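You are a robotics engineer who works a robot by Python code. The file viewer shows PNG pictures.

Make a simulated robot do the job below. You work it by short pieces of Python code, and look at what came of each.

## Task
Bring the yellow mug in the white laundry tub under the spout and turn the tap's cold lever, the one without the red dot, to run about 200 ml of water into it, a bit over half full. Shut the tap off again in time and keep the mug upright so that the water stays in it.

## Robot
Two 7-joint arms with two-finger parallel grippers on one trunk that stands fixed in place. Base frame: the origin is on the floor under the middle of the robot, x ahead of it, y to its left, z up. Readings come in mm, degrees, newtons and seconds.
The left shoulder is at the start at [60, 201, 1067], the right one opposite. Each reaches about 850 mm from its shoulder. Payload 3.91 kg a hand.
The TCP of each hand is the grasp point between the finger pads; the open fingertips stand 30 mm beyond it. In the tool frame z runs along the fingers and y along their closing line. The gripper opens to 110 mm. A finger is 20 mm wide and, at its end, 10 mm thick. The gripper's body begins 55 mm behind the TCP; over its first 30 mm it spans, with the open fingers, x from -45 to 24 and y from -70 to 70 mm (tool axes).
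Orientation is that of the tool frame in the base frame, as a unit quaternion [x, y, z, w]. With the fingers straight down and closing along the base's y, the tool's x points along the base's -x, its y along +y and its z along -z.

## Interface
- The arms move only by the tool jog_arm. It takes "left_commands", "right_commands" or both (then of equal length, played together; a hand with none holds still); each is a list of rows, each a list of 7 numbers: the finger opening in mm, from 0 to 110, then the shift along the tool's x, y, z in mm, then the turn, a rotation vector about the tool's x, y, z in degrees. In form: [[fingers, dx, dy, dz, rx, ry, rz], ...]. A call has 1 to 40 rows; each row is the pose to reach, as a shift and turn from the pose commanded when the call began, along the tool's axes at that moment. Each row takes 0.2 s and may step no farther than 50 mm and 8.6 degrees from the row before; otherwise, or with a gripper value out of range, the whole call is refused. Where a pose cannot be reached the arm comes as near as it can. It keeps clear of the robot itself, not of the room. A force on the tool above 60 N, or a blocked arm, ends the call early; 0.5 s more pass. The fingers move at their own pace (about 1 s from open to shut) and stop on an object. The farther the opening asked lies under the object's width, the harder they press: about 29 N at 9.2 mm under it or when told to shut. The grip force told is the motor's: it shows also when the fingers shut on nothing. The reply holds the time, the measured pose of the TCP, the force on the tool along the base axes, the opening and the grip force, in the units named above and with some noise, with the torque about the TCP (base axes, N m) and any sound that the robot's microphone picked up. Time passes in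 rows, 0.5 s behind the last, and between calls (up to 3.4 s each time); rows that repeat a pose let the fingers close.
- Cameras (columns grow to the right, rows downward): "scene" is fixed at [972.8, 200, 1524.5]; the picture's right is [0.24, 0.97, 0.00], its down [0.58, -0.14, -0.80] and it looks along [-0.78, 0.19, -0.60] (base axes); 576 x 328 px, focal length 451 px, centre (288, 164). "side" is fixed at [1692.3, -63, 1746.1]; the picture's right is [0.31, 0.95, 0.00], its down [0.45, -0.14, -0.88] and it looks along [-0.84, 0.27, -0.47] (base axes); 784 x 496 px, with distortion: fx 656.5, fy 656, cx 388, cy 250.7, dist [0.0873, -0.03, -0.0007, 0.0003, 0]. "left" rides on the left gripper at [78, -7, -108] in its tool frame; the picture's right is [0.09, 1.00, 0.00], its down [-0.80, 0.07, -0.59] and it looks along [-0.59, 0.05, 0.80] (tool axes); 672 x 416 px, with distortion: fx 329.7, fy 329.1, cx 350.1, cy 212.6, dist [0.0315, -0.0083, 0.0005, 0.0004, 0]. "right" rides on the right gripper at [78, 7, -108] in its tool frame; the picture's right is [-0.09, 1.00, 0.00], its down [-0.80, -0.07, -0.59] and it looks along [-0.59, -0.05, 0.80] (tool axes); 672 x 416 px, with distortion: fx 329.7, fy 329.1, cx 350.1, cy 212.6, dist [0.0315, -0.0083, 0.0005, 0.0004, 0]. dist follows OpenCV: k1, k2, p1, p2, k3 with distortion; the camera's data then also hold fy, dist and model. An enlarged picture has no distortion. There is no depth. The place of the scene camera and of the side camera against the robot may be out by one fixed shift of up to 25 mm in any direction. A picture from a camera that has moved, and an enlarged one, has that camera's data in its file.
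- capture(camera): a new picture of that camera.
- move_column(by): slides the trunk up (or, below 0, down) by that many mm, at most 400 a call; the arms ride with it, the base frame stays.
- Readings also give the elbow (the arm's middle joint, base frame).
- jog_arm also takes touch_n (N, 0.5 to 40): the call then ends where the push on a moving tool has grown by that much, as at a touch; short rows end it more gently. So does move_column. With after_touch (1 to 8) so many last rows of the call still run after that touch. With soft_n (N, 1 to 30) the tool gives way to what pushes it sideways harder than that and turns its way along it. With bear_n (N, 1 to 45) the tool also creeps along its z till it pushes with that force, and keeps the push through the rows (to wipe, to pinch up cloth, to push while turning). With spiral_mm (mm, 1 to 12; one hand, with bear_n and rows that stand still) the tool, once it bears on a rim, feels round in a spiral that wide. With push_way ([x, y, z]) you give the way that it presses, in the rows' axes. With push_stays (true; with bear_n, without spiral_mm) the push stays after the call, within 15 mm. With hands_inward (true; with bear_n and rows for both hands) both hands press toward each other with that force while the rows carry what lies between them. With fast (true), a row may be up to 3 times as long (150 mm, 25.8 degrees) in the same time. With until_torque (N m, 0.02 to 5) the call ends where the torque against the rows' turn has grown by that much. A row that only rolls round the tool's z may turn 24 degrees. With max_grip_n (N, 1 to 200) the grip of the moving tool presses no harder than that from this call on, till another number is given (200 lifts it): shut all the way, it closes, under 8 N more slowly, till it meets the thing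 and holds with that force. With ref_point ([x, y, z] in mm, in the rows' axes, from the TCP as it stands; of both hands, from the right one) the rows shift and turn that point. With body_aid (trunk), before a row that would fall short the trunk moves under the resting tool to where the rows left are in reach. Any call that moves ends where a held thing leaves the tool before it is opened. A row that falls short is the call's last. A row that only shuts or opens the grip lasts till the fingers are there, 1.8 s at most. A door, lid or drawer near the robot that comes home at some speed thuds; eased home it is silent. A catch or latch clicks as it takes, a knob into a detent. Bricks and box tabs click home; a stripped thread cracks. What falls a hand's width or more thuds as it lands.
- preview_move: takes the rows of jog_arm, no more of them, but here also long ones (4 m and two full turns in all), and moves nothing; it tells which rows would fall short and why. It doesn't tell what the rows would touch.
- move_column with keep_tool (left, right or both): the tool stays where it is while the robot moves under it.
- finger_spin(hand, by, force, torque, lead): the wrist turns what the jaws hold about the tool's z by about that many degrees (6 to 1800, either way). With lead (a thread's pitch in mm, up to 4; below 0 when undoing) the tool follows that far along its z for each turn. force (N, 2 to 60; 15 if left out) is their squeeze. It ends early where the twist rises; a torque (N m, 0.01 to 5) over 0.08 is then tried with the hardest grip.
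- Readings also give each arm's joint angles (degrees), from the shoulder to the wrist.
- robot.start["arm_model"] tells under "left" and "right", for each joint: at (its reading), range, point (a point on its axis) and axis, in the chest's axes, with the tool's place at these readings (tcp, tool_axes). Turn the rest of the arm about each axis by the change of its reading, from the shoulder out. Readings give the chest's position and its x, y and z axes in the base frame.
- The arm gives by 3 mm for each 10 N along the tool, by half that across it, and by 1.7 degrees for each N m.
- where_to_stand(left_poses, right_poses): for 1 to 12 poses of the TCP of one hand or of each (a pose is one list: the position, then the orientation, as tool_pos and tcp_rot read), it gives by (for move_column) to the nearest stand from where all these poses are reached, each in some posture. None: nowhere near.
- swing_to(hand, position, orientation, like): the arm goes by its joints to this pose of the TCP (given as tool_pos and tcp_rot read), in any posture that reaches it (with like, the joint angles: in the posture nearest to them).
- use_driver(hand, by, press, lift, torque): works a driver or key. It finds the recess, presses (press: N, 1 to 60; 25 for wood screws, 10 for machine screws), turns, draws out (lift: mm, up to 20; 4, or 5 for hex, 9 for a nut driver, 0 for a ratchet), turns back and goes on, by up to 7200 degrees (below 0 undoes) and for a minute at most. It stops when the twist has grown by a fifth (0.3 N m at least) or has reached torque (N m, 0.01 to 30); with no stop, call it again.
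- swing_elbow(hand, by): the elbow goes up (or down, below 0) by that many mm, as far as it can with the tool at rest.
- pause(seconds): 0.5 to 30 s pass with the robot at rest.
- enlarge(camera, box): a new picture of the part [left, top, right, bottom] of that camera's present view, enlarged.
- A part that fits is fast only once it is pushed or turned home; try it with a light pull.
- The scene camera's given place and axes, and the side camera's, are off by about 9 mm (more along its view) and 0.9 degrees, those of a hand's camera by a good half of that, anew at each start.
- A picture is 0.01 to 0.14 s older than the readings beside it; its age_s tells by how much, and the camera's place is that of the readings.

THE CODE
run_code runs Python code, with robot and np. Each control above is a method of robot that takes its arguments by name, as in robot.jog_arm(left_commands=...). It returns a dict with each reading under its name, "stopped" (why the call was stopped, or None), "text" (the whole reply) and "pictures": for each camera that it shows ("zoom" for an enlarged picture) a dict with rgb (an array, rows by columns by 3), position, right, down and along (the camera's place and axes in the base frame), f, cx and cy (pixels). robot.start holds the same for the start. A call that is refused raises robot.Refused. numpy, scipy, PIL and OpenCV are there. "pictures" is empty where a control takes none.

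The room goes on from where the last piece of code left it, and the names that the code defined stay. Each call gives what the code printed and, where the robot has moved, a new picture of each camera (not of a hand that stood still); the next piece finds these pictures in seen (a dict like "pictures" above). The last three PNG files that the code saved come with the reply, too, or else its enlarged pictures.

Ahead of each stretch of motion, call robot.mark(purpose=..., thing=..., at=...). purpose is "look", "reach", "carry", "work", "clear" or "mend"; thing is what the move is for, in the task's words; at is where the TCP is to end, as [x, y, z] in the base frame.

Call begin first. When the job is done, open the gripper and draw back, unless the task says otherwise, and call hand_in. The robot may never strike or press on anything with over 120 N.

Request:
begin()

```text
The code runs in /workdir/runs/start0.
time: 0.0
left_tool_pos: [285.0, 377.7, 1178.4]
left_tcp_rot: [0.0, 1.0, 0.0, 0.0]
left_wrist_force: [0.5, -0.9, -0.5]
left_moment: [-0.04, 0.03, 0.02]
left_grip_width: 110.0
left_grip_force: 0.0
left_joint angles: [3.4, -14.0, -7.8, 98.4, -21.6, 91.3, -12.4]
left_elbow: [-21.0, 310.4, 1377.3]
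right_tool_pos: [443.3, 45.4, 1130.1]
right_tcp_rot: [0.0, 1.0, 0.0, -0.001]
right_wrist_force: [-0.9, 0.6, -0.6]
right_moment: [0.02, 0.02, -0.01]
right_grip_width: 110.0
right_grip_force: 0.0
right_joint angles: [-40.2, 37.3, 0.0, 71.2, -15.2, 84.9, 43.4]
right_elbow: [215.2, -171.0, 1364.9]
trunk travel left (down, up): [-511.0, 79.0]
chest position: [1.9, 1.8, 1066.9]
chest axes: [[1.0, 0.0002, -0.0012], [-0.0002, 1.0, -0.001], [0.0012, 0.001, 1.0]]
at 0 s; pictures: scene, right, left, side
```

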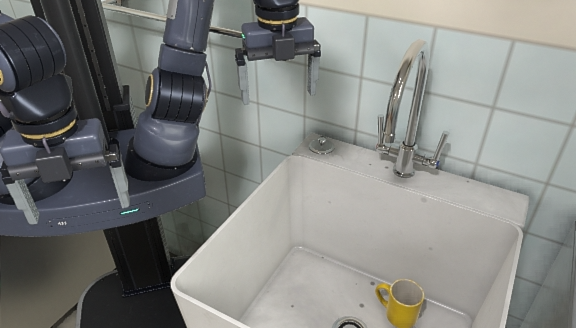

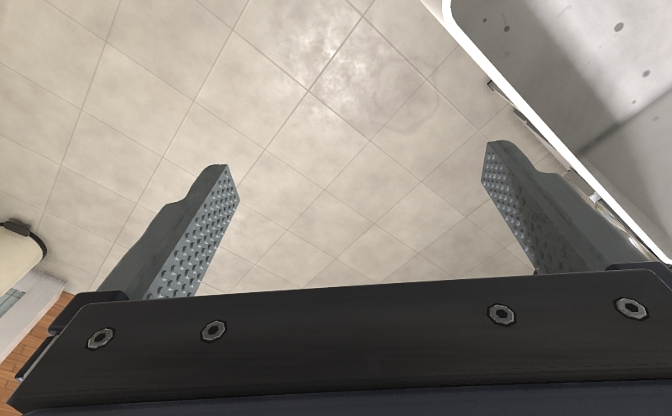

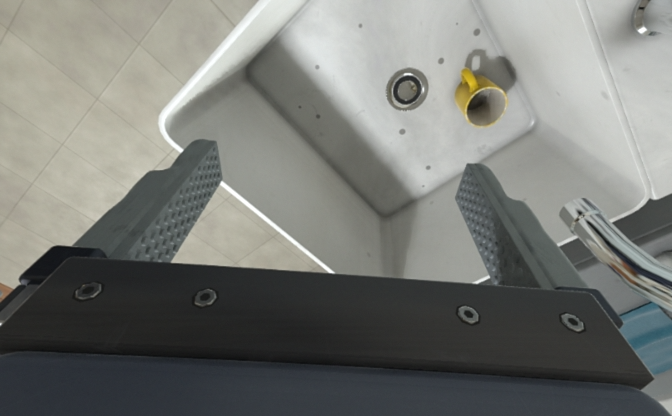

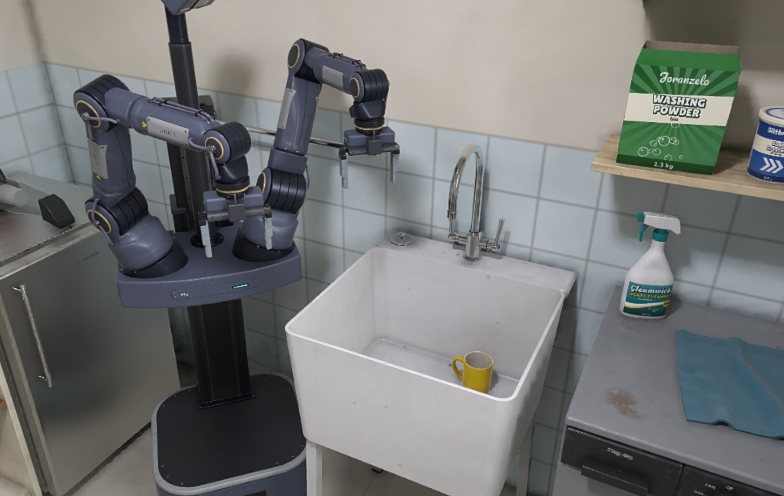

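```python
import pprint
print(robot.start.keys())
pprint.pprint(robot.start['arm_model'])
for k,p in robot.start['pictures'].items():
    print(k,{a:b for a,b in p.items() if a!='rgb'})
r=robot.enlarge(camera='scene',box=[350,20,480,190])
print(r['text'])
z1=r['pictures']['zoom']; print({a:b for a,b in z1.items() if a!='rgb'}, z1['rgb'].shape)
z2=robot.enlarge(camera='side',box=[420,130,530,280])['pictures']['zoom']
z3=robot.enlarge(camera='left',box=[430,40,540,140])['pictures']['zoom']
```

```text
dict_keys(['stopped', 'text', 'time', 'left_tool_pos', 'left_tcp_rot', 'left_wrist_force', 'left_moment', 'left_grip_width', 'left_grip_force', 'left_joint angles', 'left_elbow', 'right_tool_pos', 'right_tcp_rot', 'right_wrist_force', 'right_moment', 'right_grip_width', 'right_grip_force', 'right_joint angles', 'right_elbow', 'trunk travel left (down, up)', 'chest position', 'chest axes', 'pictures', 'arm_model'])
{'left': {'at': [3.44, -14.02, -7.78, 98.36, -21.56, 91.32, -12.37],
          'axis': [[-0.0011, 0.342, 0.9397],
                   [-0.0597, 0.938, -0.3415],
                   [0.2429, -0.3181, -0.9164],
                   [-0.1902, 0.9107, -0.3666],
                   [-0.9764, -0.2143, -0.0258],
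                   [-0.2144, 0.9767, 0.0009],
                   [-0.0025, -0.0015, 1.0]],
          'point': [[58.9, 145.3, -150.8],
                    [58.7, 200.4, 0.5],
                    [34.1, 232.6, 93.4],
                    [-23.4, 307.9, 310.2],
                    [74.1, 329.3, 312.8],
                    [281.3, 374.8, 318.3],
                    [281.5, 374.9, 248.3]],
          'range': [[-129.0, 129.0],
                    [-84.0, 118.0],
                    [-147.0, 147.0],
                    [2.0, 152.0],
                    [-164.0, 164.0],
                    [-115.0, 115.0],
                    [-172.0, 172.0]],
          'slides': [False, False, False, False, False, False, False],
          'tcp': [281.8, 375.1, 113.3],
          'tool_axes': [[-1.0, -0.0002, -0.0025],
                        [-0.0002, 1.0, 0.0015],
                        [0.0025, 0.0015, -1.0]]},
 'right': {'at': [-40.24, 37.32, 0.01, 71.23, -15.23, 84.91, 43.39],
           'axis': [[0.0011, 0.3438, -0.9391],
                    [-0.6463, 0.7168, 0.2617],
                    [0.4617, 0.0943, 0.882],
                    [-0.6464, 0.7168, 0.2617],
                    [0.7238, 0.6845, -0.0872],
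                    [-0.6871, 0.7265, 0.0001],
                    [0.001, 0.0011, -1.0]],
           'point': [[58.9, -147.1, -151.0],
                     [58.7, -202.4, 0.1],
                     [105.5, -192.9, 89.5],
                     [214.8, -170.6, 298.2],
                     [287.0, -102.2, 289.5],
                     [440.6, 43.0, 271.0],
                     [440.7, 43.1, 201.0]],
           'range': [[-129.0, 129.0],
                     [-84.0, 118.0],
                     [-147.0, 147.0],
                     [2.0, 152.0],
                     [-164.0, 164.0],
                     [-115.0, 115.0],
                     [-172.0, 172.0]],
           'slides': [False, False, False, False, False, False, False],
           'tcp': [440.8, 43.2, 66.0],
           'tool_axes': [[-1.0, -0.0003, -0.001],
                         [-0.0003, 1.0, 0.0011],
                         [0.001, 0.0011, -1.0]]}}
scene {'position': array([ 972.8,  200. , 1524.5]), 'right': array([0.2398, 0.9708, 0.    ]), 'down': array([ 0.5797, -0.1432, -0.8021]), 'along': array([-0.7787,  0.1923, -0.5971]), 'f': 450.6, 'cx': 288.0, 'cy': 164.0, 'age_s': 0.1}
right {'position': array([ 366.6,   53. , 1240.6]), 'right': array([ 0.0869,  0.9962, -0.0027]), 'down': array([ 0.8019, -0.0684,  0.5935]), 'along': array([ 0.591 , -0.0538, -0.8049]), 'f': 329.7, 'cx': 350.1, 'cy': 212.6, 'fy': 329.1, 'dist': array([ 0.0315, -0.0083,  0.0005,  0.0004,  0.    ]), 'model': 'radial', 'age_s': 0.032}
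left {'position': array([ 206.1,  371.1, 1286.5]), 'right': array([-0.0885,  0.9961,  0.0016]), 'down': array([0.8008, 0.0702, 0.5948]), 'along': array([ 0.5923,  0.0539, -0.8039]), 'f': 329.7, 'cx': 350.1, 'cy': 212.6, 'fy': 329.1, 'dist': array([ 0.0315, -0.0083,  0.0005,  0.0004,  0.    ]), 'model': 'radial', 'age_s': 0.039}
side {'position': array([1692.3,  -63. , 1746.1]), 'right': array([0.3073, 0.9516, 0.    ]), 'down': array([ 0.4461, -0.144 , -0.8833]), 'along': array([-0.8406,  0.2714, -0.4688]), 'f': 656.5, 'cx': 388.0, 'cy': 250.7, 'fy': 656.0, 'dist': array([ 0.0873, -0.03  , -0.0007,  0.0003,  0.    ]), 'model': 'radial', 'age_s': 0.097}
1.93 times; it has an f, cx and cy of its own
{'position': array([ 972.8,  200. , 1524.5]), 'right': array([0.2398, 0.9708, 0.    ]), 'down': array([ 0.5797, -0.1432, -0.8021]), 'along': array([-0.7787,  0.1923, -0.5971]), 'f': 869.4, 'cx': 43.0, 'cy': 277.8, 'age_s': 0.1} (328, 576, 3)
at 0 s; pictures: 002_zoom.png, 003_zoom.png, 004_zoom.png
```

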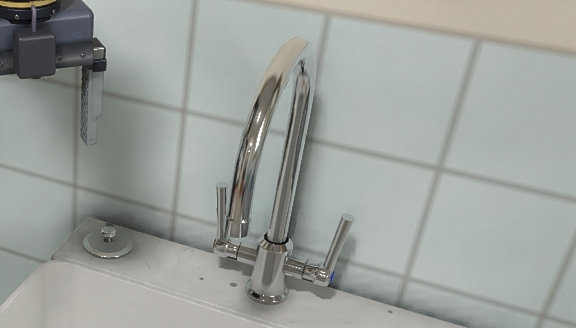

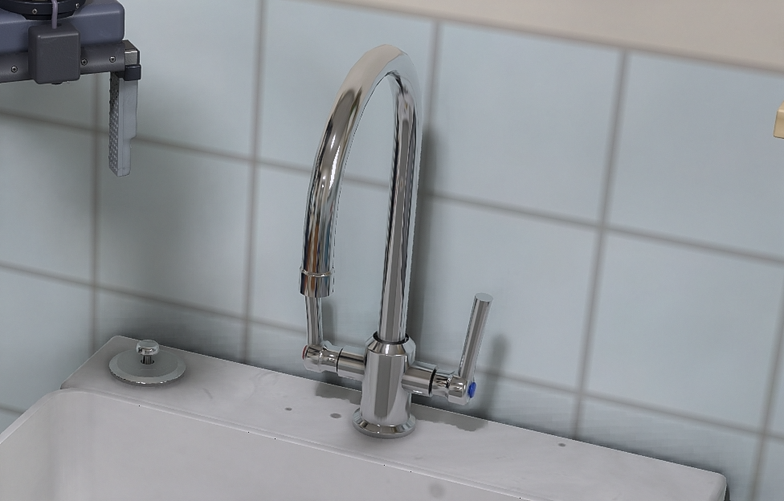

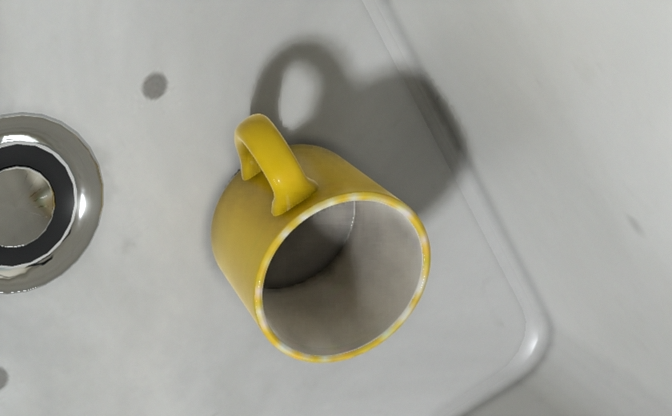

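```python
import cv2
from PIL import Image
from scipy.spatial.transform import Rotation as Rot
def ray(p,u,v):
    fx=p['f']; fy=p.get('fy',fx)
    if 'dist' in p and p['dist'] is not None:
        K=np.array([[fx,0,p['cx']],[0,fy,p['cy']],[0,0,1.]])
        xy=cv2.undistortPoints(np.array([[[u,v]]],float),K,np.array(p['dist'],float))[0,0]
    else: xy=np.array([(u-p['cx'])/fx,(v-p['cy'])/fy])
    d=xy[0]*np.array(p['right'])+xy[1]*np.array(p['down'])+np.array(p['along'])
    return np.array(p['position'],float), d/np.linalg.norm(d)
def proj(p,X):
    X=np.atleast_2d(np.array(X,float))-np.array(p['position'])
    M=np.array([p['right'],p['down'],p['along']],float)
    c=X@M.T
    fx=p['f']; fy=p.get('fy',fx)
    K=np.array([[fx,0,p['cx']],[0,fy,p['cy']],[0,0,1.]])
    dist=np.array(p['dist'],float) if p.get('dist') is not None else np.zeros(5)
    return cv2.projectPoints(c,np.zeros(3),np.zeros(3),K,dist)[0][:,0,:]
def tri(*obs):
    A=np.zeros((3,3));b=np.zeros(3);R=[]
    for p,u,v in obs:
        o,d=ray(p,u,v);R.append((o,d));M=np.eye(3)-np.outer(d,d);A+=M;b+=M@o
    X=np.linalg.solve(A,b)
    return X,[round(float(np.linalg.norm(np.cross(X-o,d))),1) for o,d in R]
def onz(p,u,v,z):
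    o,d=ray(p,u,v);return o+d*(z-o[2])/d[2]
def zoom(cam,box):
    return robot.enlarge(camera=cam,box=box)['pictures']['zoom']
np.set_printoptions(precision=2,suppress=True)
P0=robot.start['pictures']
zs_tap=zoom('scene',[365,110,465,185])
zd_tap=zoom('side',[425,200,535,270])
zl_tap=zoom('left',[540,180,672,300])
```

```text
at 0 s; pictures: 005_zoom.png, 006_zoom.png, 007_zoom.png
```

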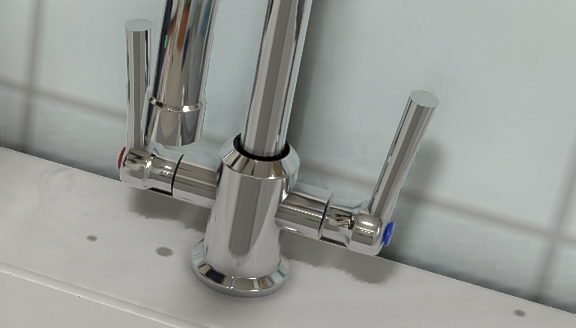

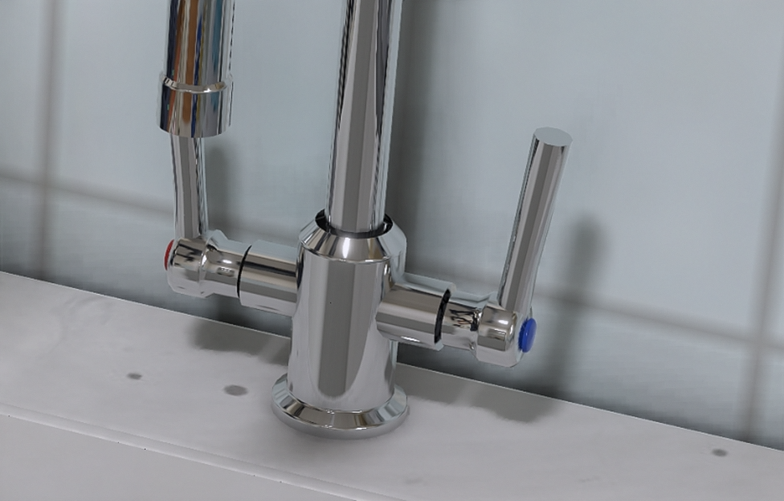

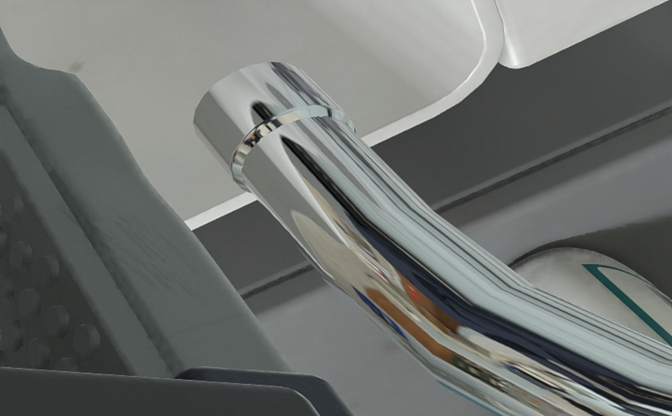

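```python
zs_mug=zoom('scene',[340,270,440,328])
zd_mug=zoom('side',[425,335,525,400])
zl_tap2=zoom('left',[572,0,672,62])
```

```text
at 0 s; pictures: 008_zoom.png, 009_zoom.png, 010_zoom.png
```

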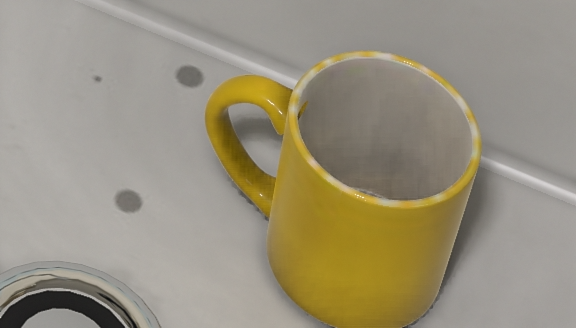

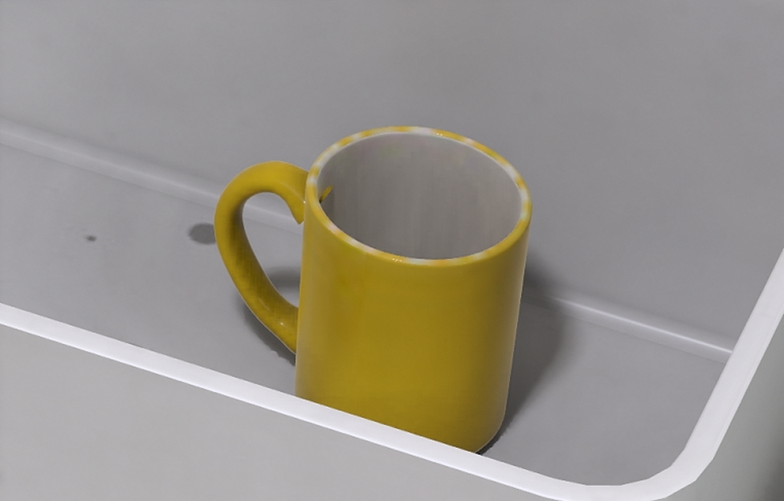

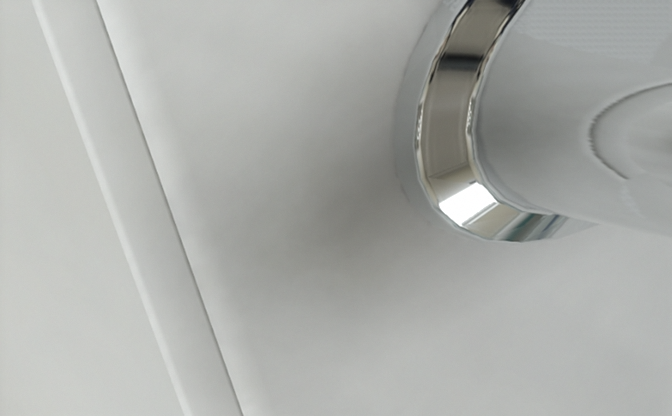

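```python
zl_mug=z3
print('mug rim',tri((zs_mug,385,129),(zd_mug,419,195),(zl_mug,343,277)))
print('mug rim s,l',tri((zs_mug,385,129),(zl_mug,343,277)))
print('spout',tri((zs_tap,174,137),(zd_tap,194,127),(zl_tap,250,108)))
print('cold top',tri((zs_tap,424,98),(zd_tap,553,136)))
print('blue',tri((zs_tap,388,234),(zd_tap,527,335)))
print('red',tri((zs_tap,121,158),(zd_tap,169,256)))
print('base',tri((zs_tap,240,268),(zd_tap,340,405)))
S,D,L,Rr=P0['scene'],P0['side'],P0['left'],P0['right']
print('drain',tri((S,349,328),(L,407,89)))
print('front near corner',tri((S,172,284),(D,286,328),(L,160,122)))
print('stain',tri((zs_mug,189,76),(zd_mug,203,233),(L,476,32)))
print('stain',tri((zs_mug,128,201),(zl_mug,154,86)))
zs_L=zoom('scene',[225,20,335,110])
zd_L=zoom('side',[325,120,415,195])
zd_R=zoom('side',[190,180,290,265])
```

```text
mug rim (array([393.58, 631.86, 650.42]), [1.8, 19.0, 19.3])
mug rim s,l (array([394.52, 638.62, 658.33]), [9.8, 9.8])
spout (array([ 344.69,  548.46, 1065.73]), [4.6, 12.3, 16.2])
cold top (array([243.63, 735.18, 985.4 ]), [4.3, 4.3])
blue (array([242.72, 733.29, 899.82]), [5.1, 5.1])
red (array([141.42, 624.71, 900.85]), [4.2, 4.2])
base (array([193.97, 679.4 , 851.68]), [4.9, 4.9])
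drain (array([398.3 , 500.73, 570.41]), [8.9, 8.9])
front near corner (array([396.51, 116.87, 848.21]), [4.3, 15.6, 11.5])
stain (array([282.41, 602.47, 557.41]), [2.3, 20.3, 21.2])
stain (array([340.37, 557.94, 562.49]), [10.5, 10.5])
at 0 s; pictures: 011_zoom.png, 012_zoom.png, 013_zoom.png
```

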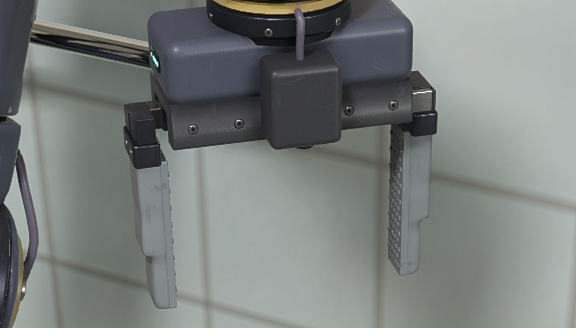

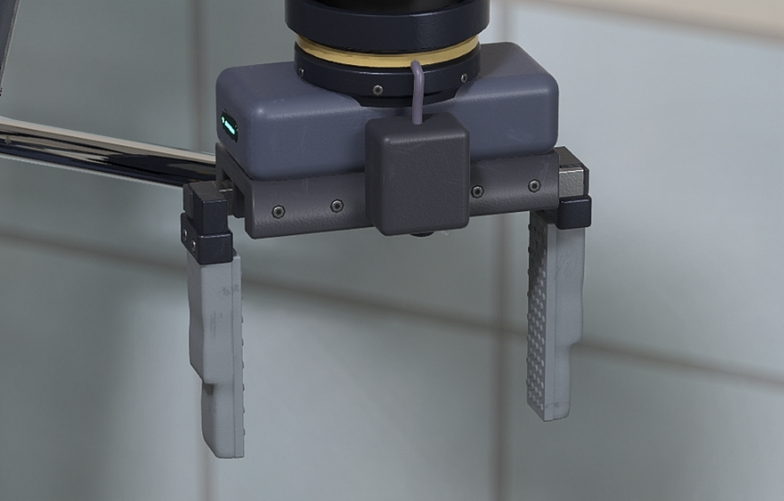

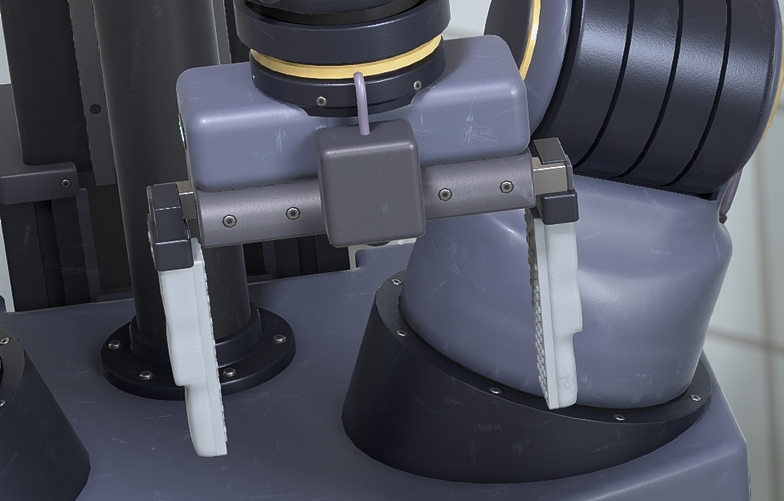

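```python
zs_R=zoom('scene',[0,145,145,235])
zs_floor=zoom('scene',[265,235,425,328])
zl_floor=zoom('left',[285,10,545,180])
```

```text
at 0 s; pictures: 014_zoom.png, 015_zoom.png, 016_zoom.png
```

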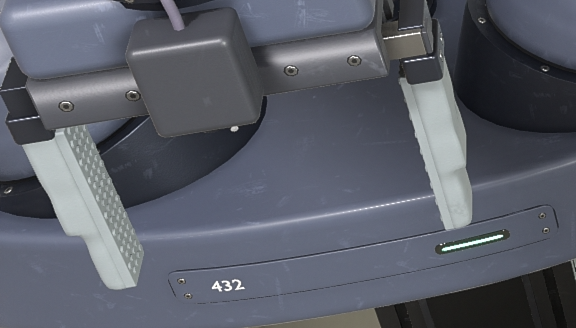

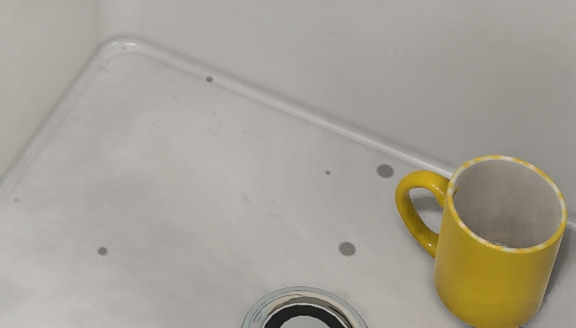

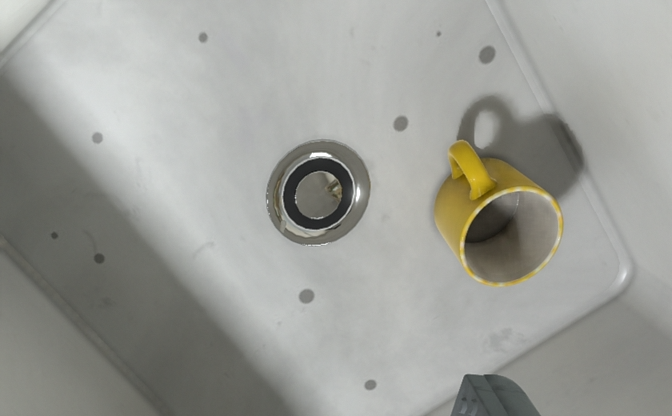

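```python
zd_tub=zoom('side',[280,220,580,410])
zr_tub=zoom('right',[430,0,672,150])
zs_tub=zoom('scene',[280,120,540,270])
```

```text
at 0 s; pictures: 017_zoom.png, 018_zoom.png, 019_zoom.png
```

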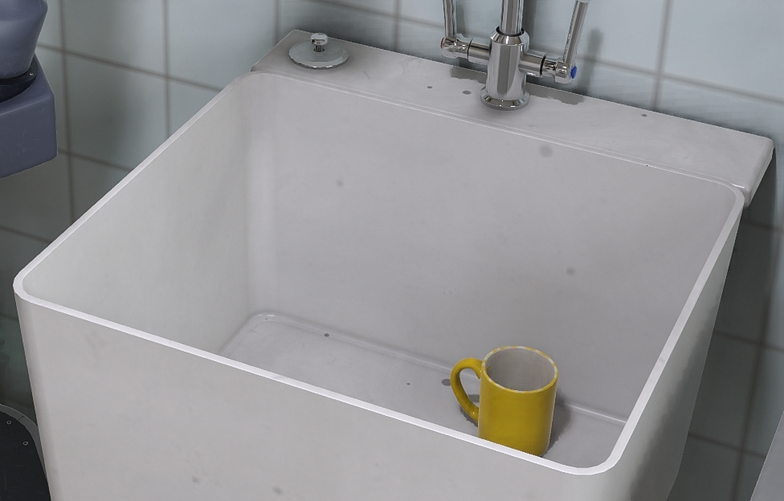

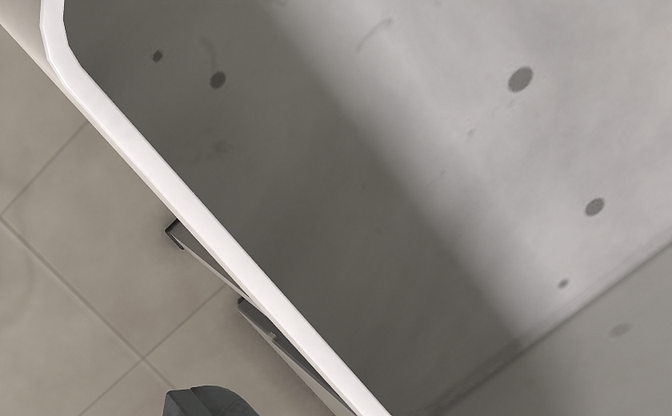

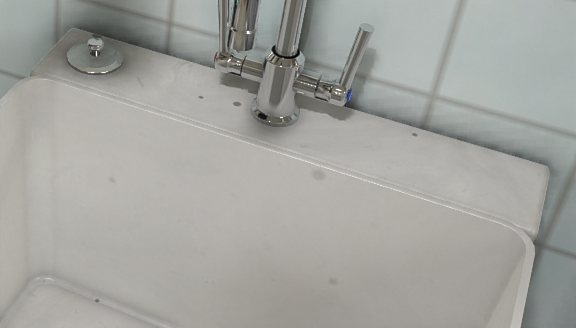

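```python
zl_f1=zoom('left',[160,120,260,200])
zl_f2=zoom('left',[430,145,530,225])
zr_f1=zoom('right',[170,145,270,225])
zr_f2=zoom('right',[450,120,550,200])
im=np.vstack([np.hstack([zl_f1['rgb'],zl_f2['rgb']]),np.hstack([zr_f1['rgb'],zr_f2['rgb']])])
Image.fromarray(im).save('ft.png')
```

```text
at 0 s; pictures: ft.png
```

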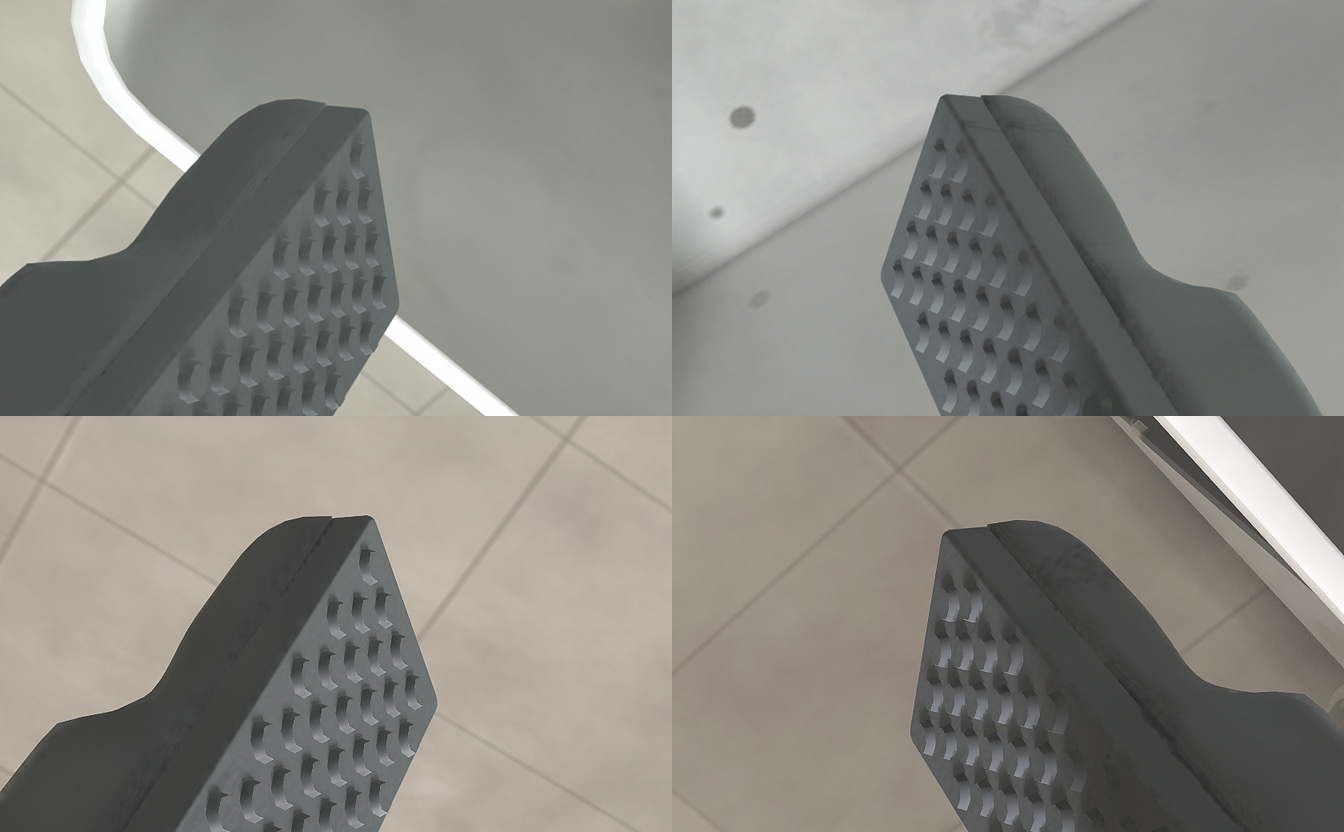

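```python
from scipy.optimize import least_squares
st=robot.start
def pose(r,h): return np.array(r[h+'_tool_pos'],float), Rot.from_quat(r[h+'_tcp_rot']).as_matrix()
pL,RL=pose(st,'left'); pR,RR=pose(st,'right')
def T(p,R,v): return p+R@np.array(v,float)
known=[('left',zl_f1,(369,107),T(pL,RL,[10,-55.3,30])),('left',zl_f1,(400,306),T(pL,RL,[-10,-55.3,30])),
('left',zl_f2,(943-672,93),T(pL,RL,[10,55.3,30])),('left',zl_f2,(880-672,275),T(pL,RL,[-10,55.3,30])),
('right',zr_f1,(372,514-416),T(pR,RR,[10,-55.3,30])),('right',zr_f1,(438,705-416),T(pR,RR,[-10,-55.3,30])),
('right',zr_f2,(943-672,530-416),T(pR,RR,[10,55.3,30])),('right',zr_f2,(910-672,735-416),T(pR,RR,[-10,55.3,30])),
('scene',zs_L,(177,307),T(pL,RL,[-10,-55.3,30])),('scene',zs_L,(401,275),T(pL,RL,[-10,55.3,30])),
('side',zd_L,(244,457),T(pL,RL,[-10,-55.3,30])),('side',zd_L,(545,421),T(pL,RL,[-10,55.3,30])),
('side',zd_R,(227,455),T(pR,RR,[-10,-55.3,30])),('side',zd_R,(550,409),T(pR,RR,[-10,55.3,30])),
('scene',zs_R,(136,287),T(pR,RR,[-10,-55.3,30])),('scene',zs_R,(446,230),T(pR,RR,[-10,55.3,30]))]
for c,p,uv,X in known:
    e=proj(p,X)[0]-uv
    print(c,e,'mm',e/p['f']*np.linalg.norm(X-p['position']))
pts={
'mug':[('scene',zs_mug,385,129),('side',zd_mug,419,195),('left',zl_mug,343,277)],
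'spout':[('scene',zs_tap,177,101),('side',zd_tap,197,81),('left',zl_tap,293,152)],
'cold':[('scene',zs_tap,424,98),('side',zd_tap,553,136)],
'blue':[('scene',zs_tap,388,234),('side',zd_tap,527,335)],
'red':[('scene',zs_tap,121,158),('side',zd_tap,169,256)],
'f1':[('scene',zs_floor,385,171),('side',zd_mug,205,233),('left',zl_floor,487,54)],
'f2':[('scene',zs_floor,347,249),('left',zl_floor,400.5,123.5)],
'f3':[('scene',zs_floor,328,172.5),('side',zd_mug,91,238),('left',zl_floor,438.5,34)],
'f4':[('scene',zs_floor,102.5,251.5),('left',zl_floor,203,37.5)],
'f5':[('left',zl_floor,54.5,235.5),('right',zr_tub,157,56)],
'f6':[('left',zl_floor,99,258.5),('right',zr_tub,218,80)],
'f7':[('left',zl_floor,306.5,296),('right',zr_tub,520,79)],
'f8':[('left',zl_floor,370,385),('right',zr_tub,594.5,207)],
'f9':[('left',zl_f2,716.5-672,213),('right',zr_tub,563,284)],
'f10':[('scene',zs_floor,209.5,79),('side',zd_tub,326.5,335)],
'w1':[('left',zl_f2,759-672,299),('right',zr_tub,621,330)],
'w2':[('scene',zs_tub,319,175),('side',zd_tub,546,151)],
'w3':[('scene',zs_tub,333,282),('side',zd_tub,570,271)],
'w4':[('scene',zs_tub,112,180),('side',zd_tub,340,183.5)],
'd1':[('scene',zs_tap,92,238.5),('side',zd_tap,134.5,376.5)],
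'd2':[('scene',zs_tap,164.5,251.5),('side',zd_tap,235.5,390)],
'd3':[('scene',zs_tap,519.5,313),('side',zd_tap,719.5,452.5)],
}
cams=['scene','side','left','right']
def corr(p,x):
    q=dict(p);Rm=Rot.from_rotvec(np.radians(x[3:6])).as_matrix()
    q['position']=np.array(p['position'])+x[:3]
    for k in('right','down','along'): q[k]=Rm@np.array(p[k])
    return q
names=list(pts)
X0=np.concatenate([tri(*[(p,u,v) for c,p,u,v in pts[n]])[0] for n in names])
def unpack(x):
    cx={c:x[6*i:6*i+6].copy() for i,c in enumerate(cams)}
    sh=x[24:27]
    cx['scene'][:3]+=sh;cx['side'][:3]+=sh
    return cx,dict(zip(names,x[27:].reshape(-1,3)))
def res(x):
    cx,Xs=unpack(x);r=[]
    for i,c in enumerate(cams):
        s=(6,0.6) if i<2 else (3,0.35)
        r+=list(x[6*i:6*i+3]/s[0])+list(x[6*i+3:6*i+6]/s[1])
    r+=list(x[24:27]/12)
    for c,p,uv,X in known:
        q=corr(p,cx[c]);e=(proj(q,X)[0]-uv)/p['f']*np.linalg.norm(X-p['position'])
        r+=list(e/(1.0 if c in('scene','side') else 0.5))
    for n in names:
        for c,p,u,v in pts[n]:
            q=corr(p,cx[c]);r+=list((proj(q,Xs[n])[0]-(u,v))/(4 if n in('mug','spout','red','blue') else 1.2))
    fz=np.array([Xs[n][2] for n in names if n[0]=='f']);r+=list((fz-fz.mean())/1.0)
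    dz=np.array([Xs[n][2] for n in names if n[0]=='d']);r+=list((dz-dz.mean())/0.5)
    return np.array(r)
sol=least_squares(res,np.concatenate([np.zeros(27),X0]),loss='soft_l1')
CX,XS=unpack(sol.x)
print(sol.cost,len(sol.fun),np.abs(sol.fun).max())
for c in cams: print(c,CX[c])
for n in names: print(n,XS[n])
```

```text
left [60.39 24.69] mm [5.69 2.33]
left [56.94 22.24] mm [5.68 2.22]
left [5.88 8.14] mm [0.57 0.79]
left [7.29 8.43] mm [0.75 0.86]
right [ 14.72 -28.66] mm [ 1.44 -2.8 ]
right [ 10.4  -36.03] mm [ 1.07 -3.71]
right [-93.83 -13.33] mm [-8.88 -1.26]
right [-87.48 -20.18] mm [-8.74 -2.02]
scene [ 47.69 -12.41] mm [22.79 -5.93]
scene [47.33 -6.9 ] mm [23.33 -3.4 ]
side [91.47 -8.54] mm [32.52 -3.04]
side [85.79 -8.67] mm [31.1  -3.14]
side [91.62 -8.94] mm [32.99 -3.22]
side [83.27 -8.1 ] mm [30.17 -2.94]
scene [ 40.59 -33.56] mm [ 17.38 -14.37]
scene [ 35.62 -23.4 ] mm [14.71 -9.67]
18.095041463365554 168 3.997346332033132
scene [ 2.14  3.05  9.45 -0.42 -0.13 -1.78]
side [-7.15  7.95  5.27  0.6  -0.4  -0.74]
left [ 4.1   4.09 -4.48 -0.51  0.07  0.23]
right [  4.    -3.93 -11.99   0.27   0.05  -0.22]
mug [400.98 652.12 643.44]
spout [ 351.42  569.9  1079.73]
cold [266.52 758.17 993.96]
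blue [268.22 754.92 910.57]
red [163.46 650.54 909.7 ]
f1 [288.6 624.2 550. ]
f2 [345.38 568.84 550.1 ]
f3 [278.38 581.76 550.15]
f4 [298.35 397.77 549.9 ]
f5 [467.37 280.96 549.83]
f6 [484.78 322.3  550.  ]
f7 [502.26 518.59 549.89]
f8 [589.49 600.61 550.09]
f9 [643.71 600.55 550.07]
f10 [165.29 526.   550.  ]
w1 [663.02 617.96 595.43]
w2 [312.38 707.21 847.82]
w3 [349.66 728.9  717.66]
w4 [154.43 540.55 746.64]
d1 [167.7  636.75 859.71]
d2 [190.24 670.84 859.71]
d3 [293.52 830.61 859.67]
at 0 s; pictures: none, as the robot has not moved
```

```python
def C(p,c): return corr(p,CX[c])
O=np.array([215.8,702.7,0]); U=np.array([1,1,0])/np.sqrt(2); N=np.array([1,-1,0])/np.sqrt(2); Z=np.array([0,0,1.])
def un(X): X=np.array(X)-O; return np.stack([X@U,X@N,X@Z],-1)
def W(u,n,z): return O+u*U+n*N+z*Z
for n in ['mug','spout','cold','blue','red']: print(n,un(XS[n]))
q=C(zd_tub,'side')
for nm,uv,z in [('deck back L',(297,30),860),('deck back R',(772,140),860),('rim L',(130,172),860),('rim L2',(40,257),860),('rim F',(100,326),860),('rim F2',(500,457),860),('rim R',(690,318),860),('rim R2',(630,442),860),('back in',(400,107),860),('back in2',(650,167),860),
  ('floor back',(350,340),550),('floor back2',(600,414),550),('floor L',(235,340),550)]:
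    print(nm,un(onz(q,*uv,z)))
q=C(zl_floor,'left')
for nm,uv,z in [('floor back',(520,60),550),('floor R',(540,350),550),('floor F',(80,330),550),('floor L',(30,40),550)]:
    print(nm,un(onz(q,*uv,z)))
print('handle',[ (un(a),a,b) for a,b in [tri((C(zs_mug,'scene'),216,122),(C(zd_mug,'side'),226,218),(C(zl_mug,'left'),253,125))]])
print('handle root',[ (un(a),a,b) for a,b in [tri((C(zs_mug,'scene'),290,108),(C(zd_mug,'side'),308,195),(C(zl_mug,'left'),294,200))]])
print('arc top',[ (un(a),a,b) for a,b in [tri((C(z1,'scene'),282,62),(C(z2,'side'),372,62))]])
za=zoom('side',[245,25,425,260])
zb=zoom('side',[60,60,290,270])
zc=zoom('scene',[0,0,330,190])
```

```text
mug [ 95.18 166.7  643.44]
spout [   1.99  189.81 1079.73]
cold [ 75.09  -3.36 993.96]
blue [ 74.     0.14 910.57]
red [-73.89  -0.12 909.7 ]
deck back L [-270.19  -45.66  860.  ]
deck back R [278.63 -44.68 860.  ]
rim L [-278.29  317.68  860.  ]
rim L2 [-274.03  485.43  860.  ]
rim F [-169.18  550.84  860.  ]
rim F2 [198.2  554.16 860.  ]
rim R [283.28 303.97 860.  ]
rim R2 [283.72 490.14 860.  ]
back in [-91.79  69.3  860.  ]
back in2 [180.82  67.61 860.  ]
floor back [-132.69   85.65  550.  ]
floor back2 [164.91  82.43 550.  ]
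floor L [-250.66  146.53  550.  ]
floor back [ 16.59  88.72 550.  ]
floor R [264.85 187.21 550.  ]
floor F [-38.57 521.93 550.  ]
floor L [-243.32  380.45  550.  ]
handle [(array([ 23.87, 163.85, 603.47]), array([348.54, 603.72, 603.47]), [2.9, 2.3, 0.9])]
handle root [(array([ 54.76, 166.43, 629.98]), array([372.21, 623.74, 629.98]), [1.0, 0.8, 0.2])]
arc top [(array([   0.4 ,  106.32, 1209.53]), array([ 291.26,  627.81, 1209.53]), [5.0, 5.0])]
at 0 s; pictures: 024_zoom.png, 025_zoom.png, 026_zoom.png
```

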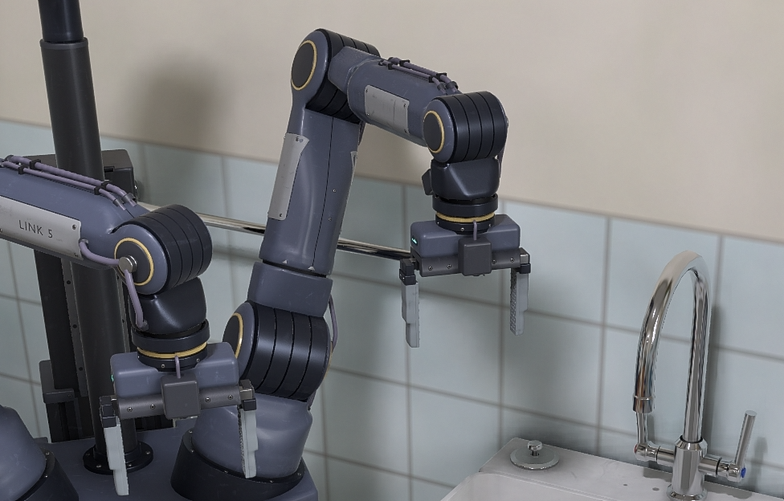

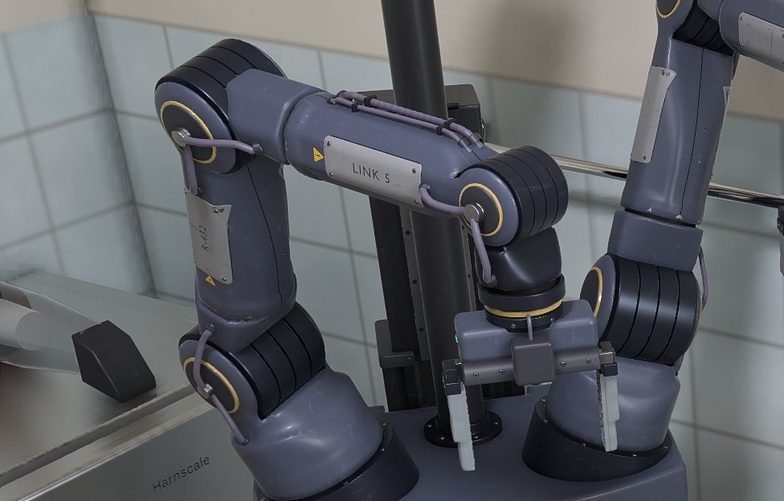

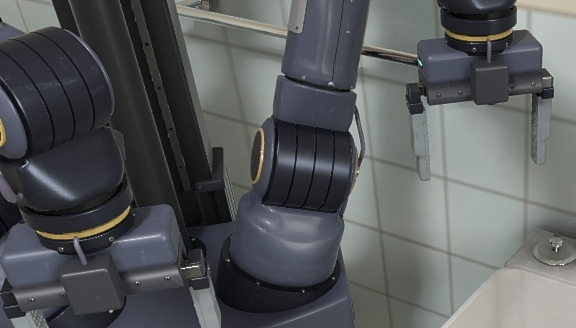

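```python
def circ(c,r,n=180):
    t=np.linspace(0,2*np.pi,n);return np.array(c)+r*np.stack([np.cos(t),np.sin(t),0*t],1)
def draw(p,c,curves,col=(255,0,0),s=2):
    im=cv2.resize(p['rgb'],None,fx=s,fy=s,interpolation=cv2.INTER_CUBIC).copy()
    q=C(p,c) if c else p
    for cu in curves:
        uv=(proj(q,cu)+0.0)*s
        cv2.polylines(im,[np.round(uv*16).astype(np.int32)],False,col,1,cv2.LINE_AA,4)
    return im
def stack(ims):
    w=max(i.shape[1] for i in ims)
    return np.vstack([np.pad(i,((0,0),(0,w-i.shape[1]),(0,0))) for i in ims])
M=XS['mug']
cur=[circ(M,41),circ(M,37),circ([M[0],M[1],551],40),circ([M[0],M[1],558],36.5)]
a=draw(zs_mug,'scene',cur)[:,350:1050];b=draw(zd_mug,'side',cur)[200:960,400:1100];c=draw(zl_mug,'left',cur,s=3)[300:1150,600:1350]
im=np.hstack([np.pad(i,((0,850-i.shape[0]),(0,0),(0,0))) for i in(a,b,c)])
Image.fromarray(im).save('o1.png')
t=np.linspace(0,np.pi,30)
neck=np.array([W(0,0,860)]+[W(0,95-95*np.cos(k),1115+95*np.sin(k)) for k in t]+[W(0,190,1062)])
cur=[neck,np.array([W(-74,0,910),W(74,0,910)]),np.array([W(65,0,910),XS['cold']]),circ(W(0,190,1062),12),circ(XS['cold'],7.5),circ(W(0,0,860),27)]
Image.fromarray(stack([draw(z2,'side',cur,s=1),draw(zd_tap,'side',cur,s=1)])).save('o2.png')
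Image.fromarray(stack([draw(z1,'scene',cur,s=1),draw(zs_tap,'scene',cur,s=1),draw(zl_tap,'left',[neck[-8:],cur[3]],s=1)])).save('o3.png')
```

```text
at 0 s; pictures: o2.png, o3.png
```

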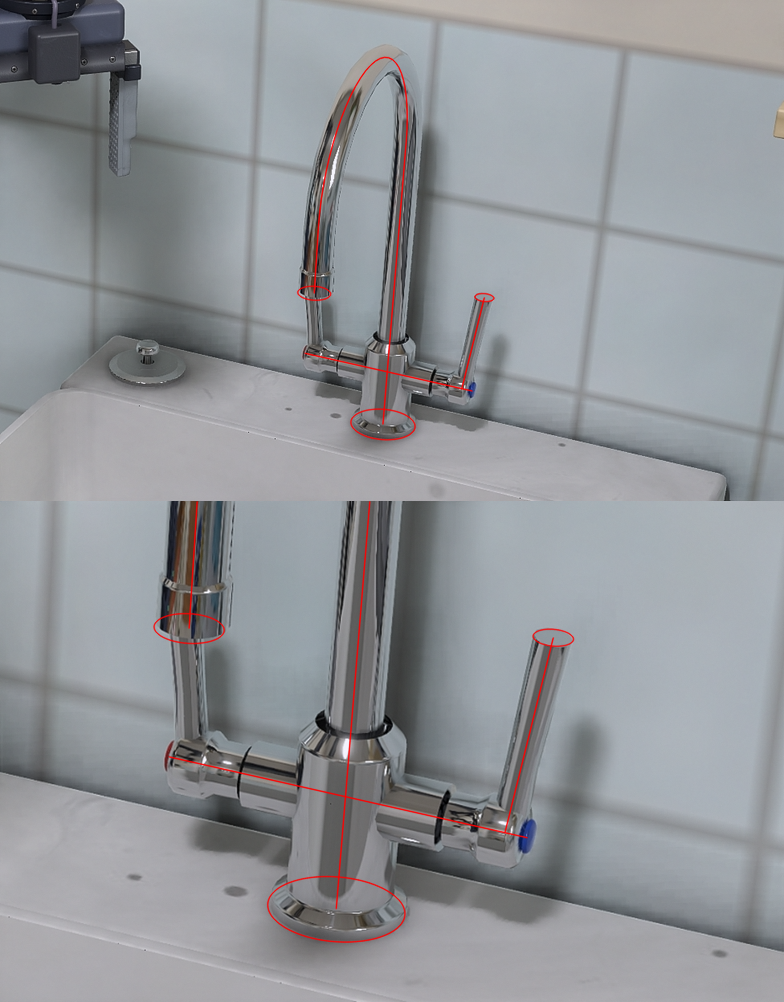

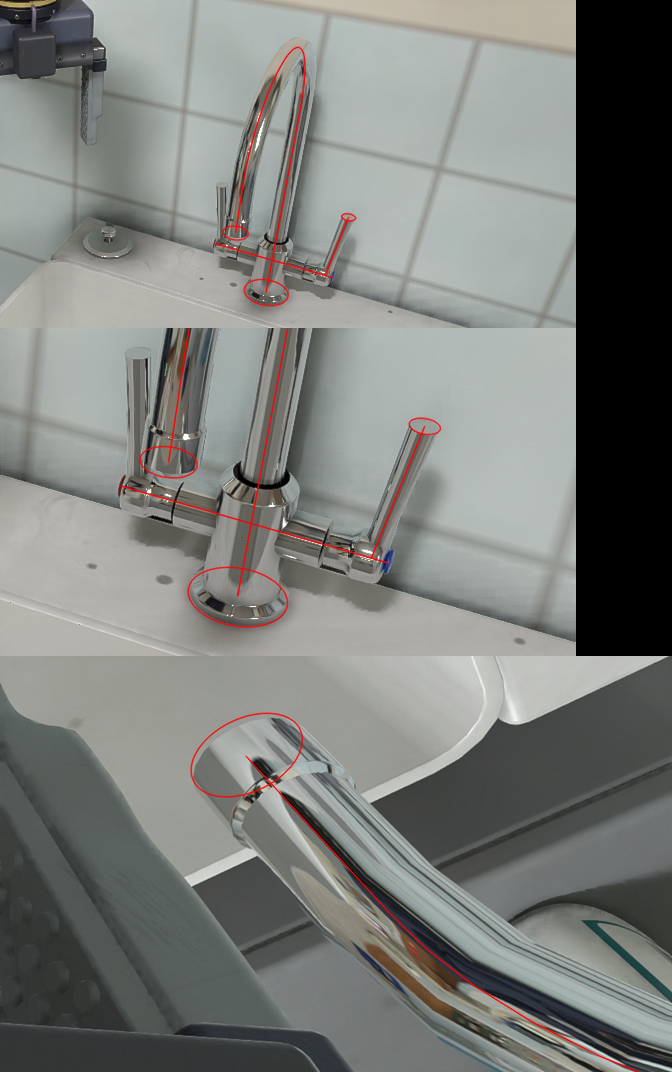

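```python
Image.fromarray(cv2.resize(im,None,fx=0.7,fy=0.7,interpolation=cv2.INTER_AREA)).save('o1b.png')
```

```text
at 0 s; pictures: o1b.png
```

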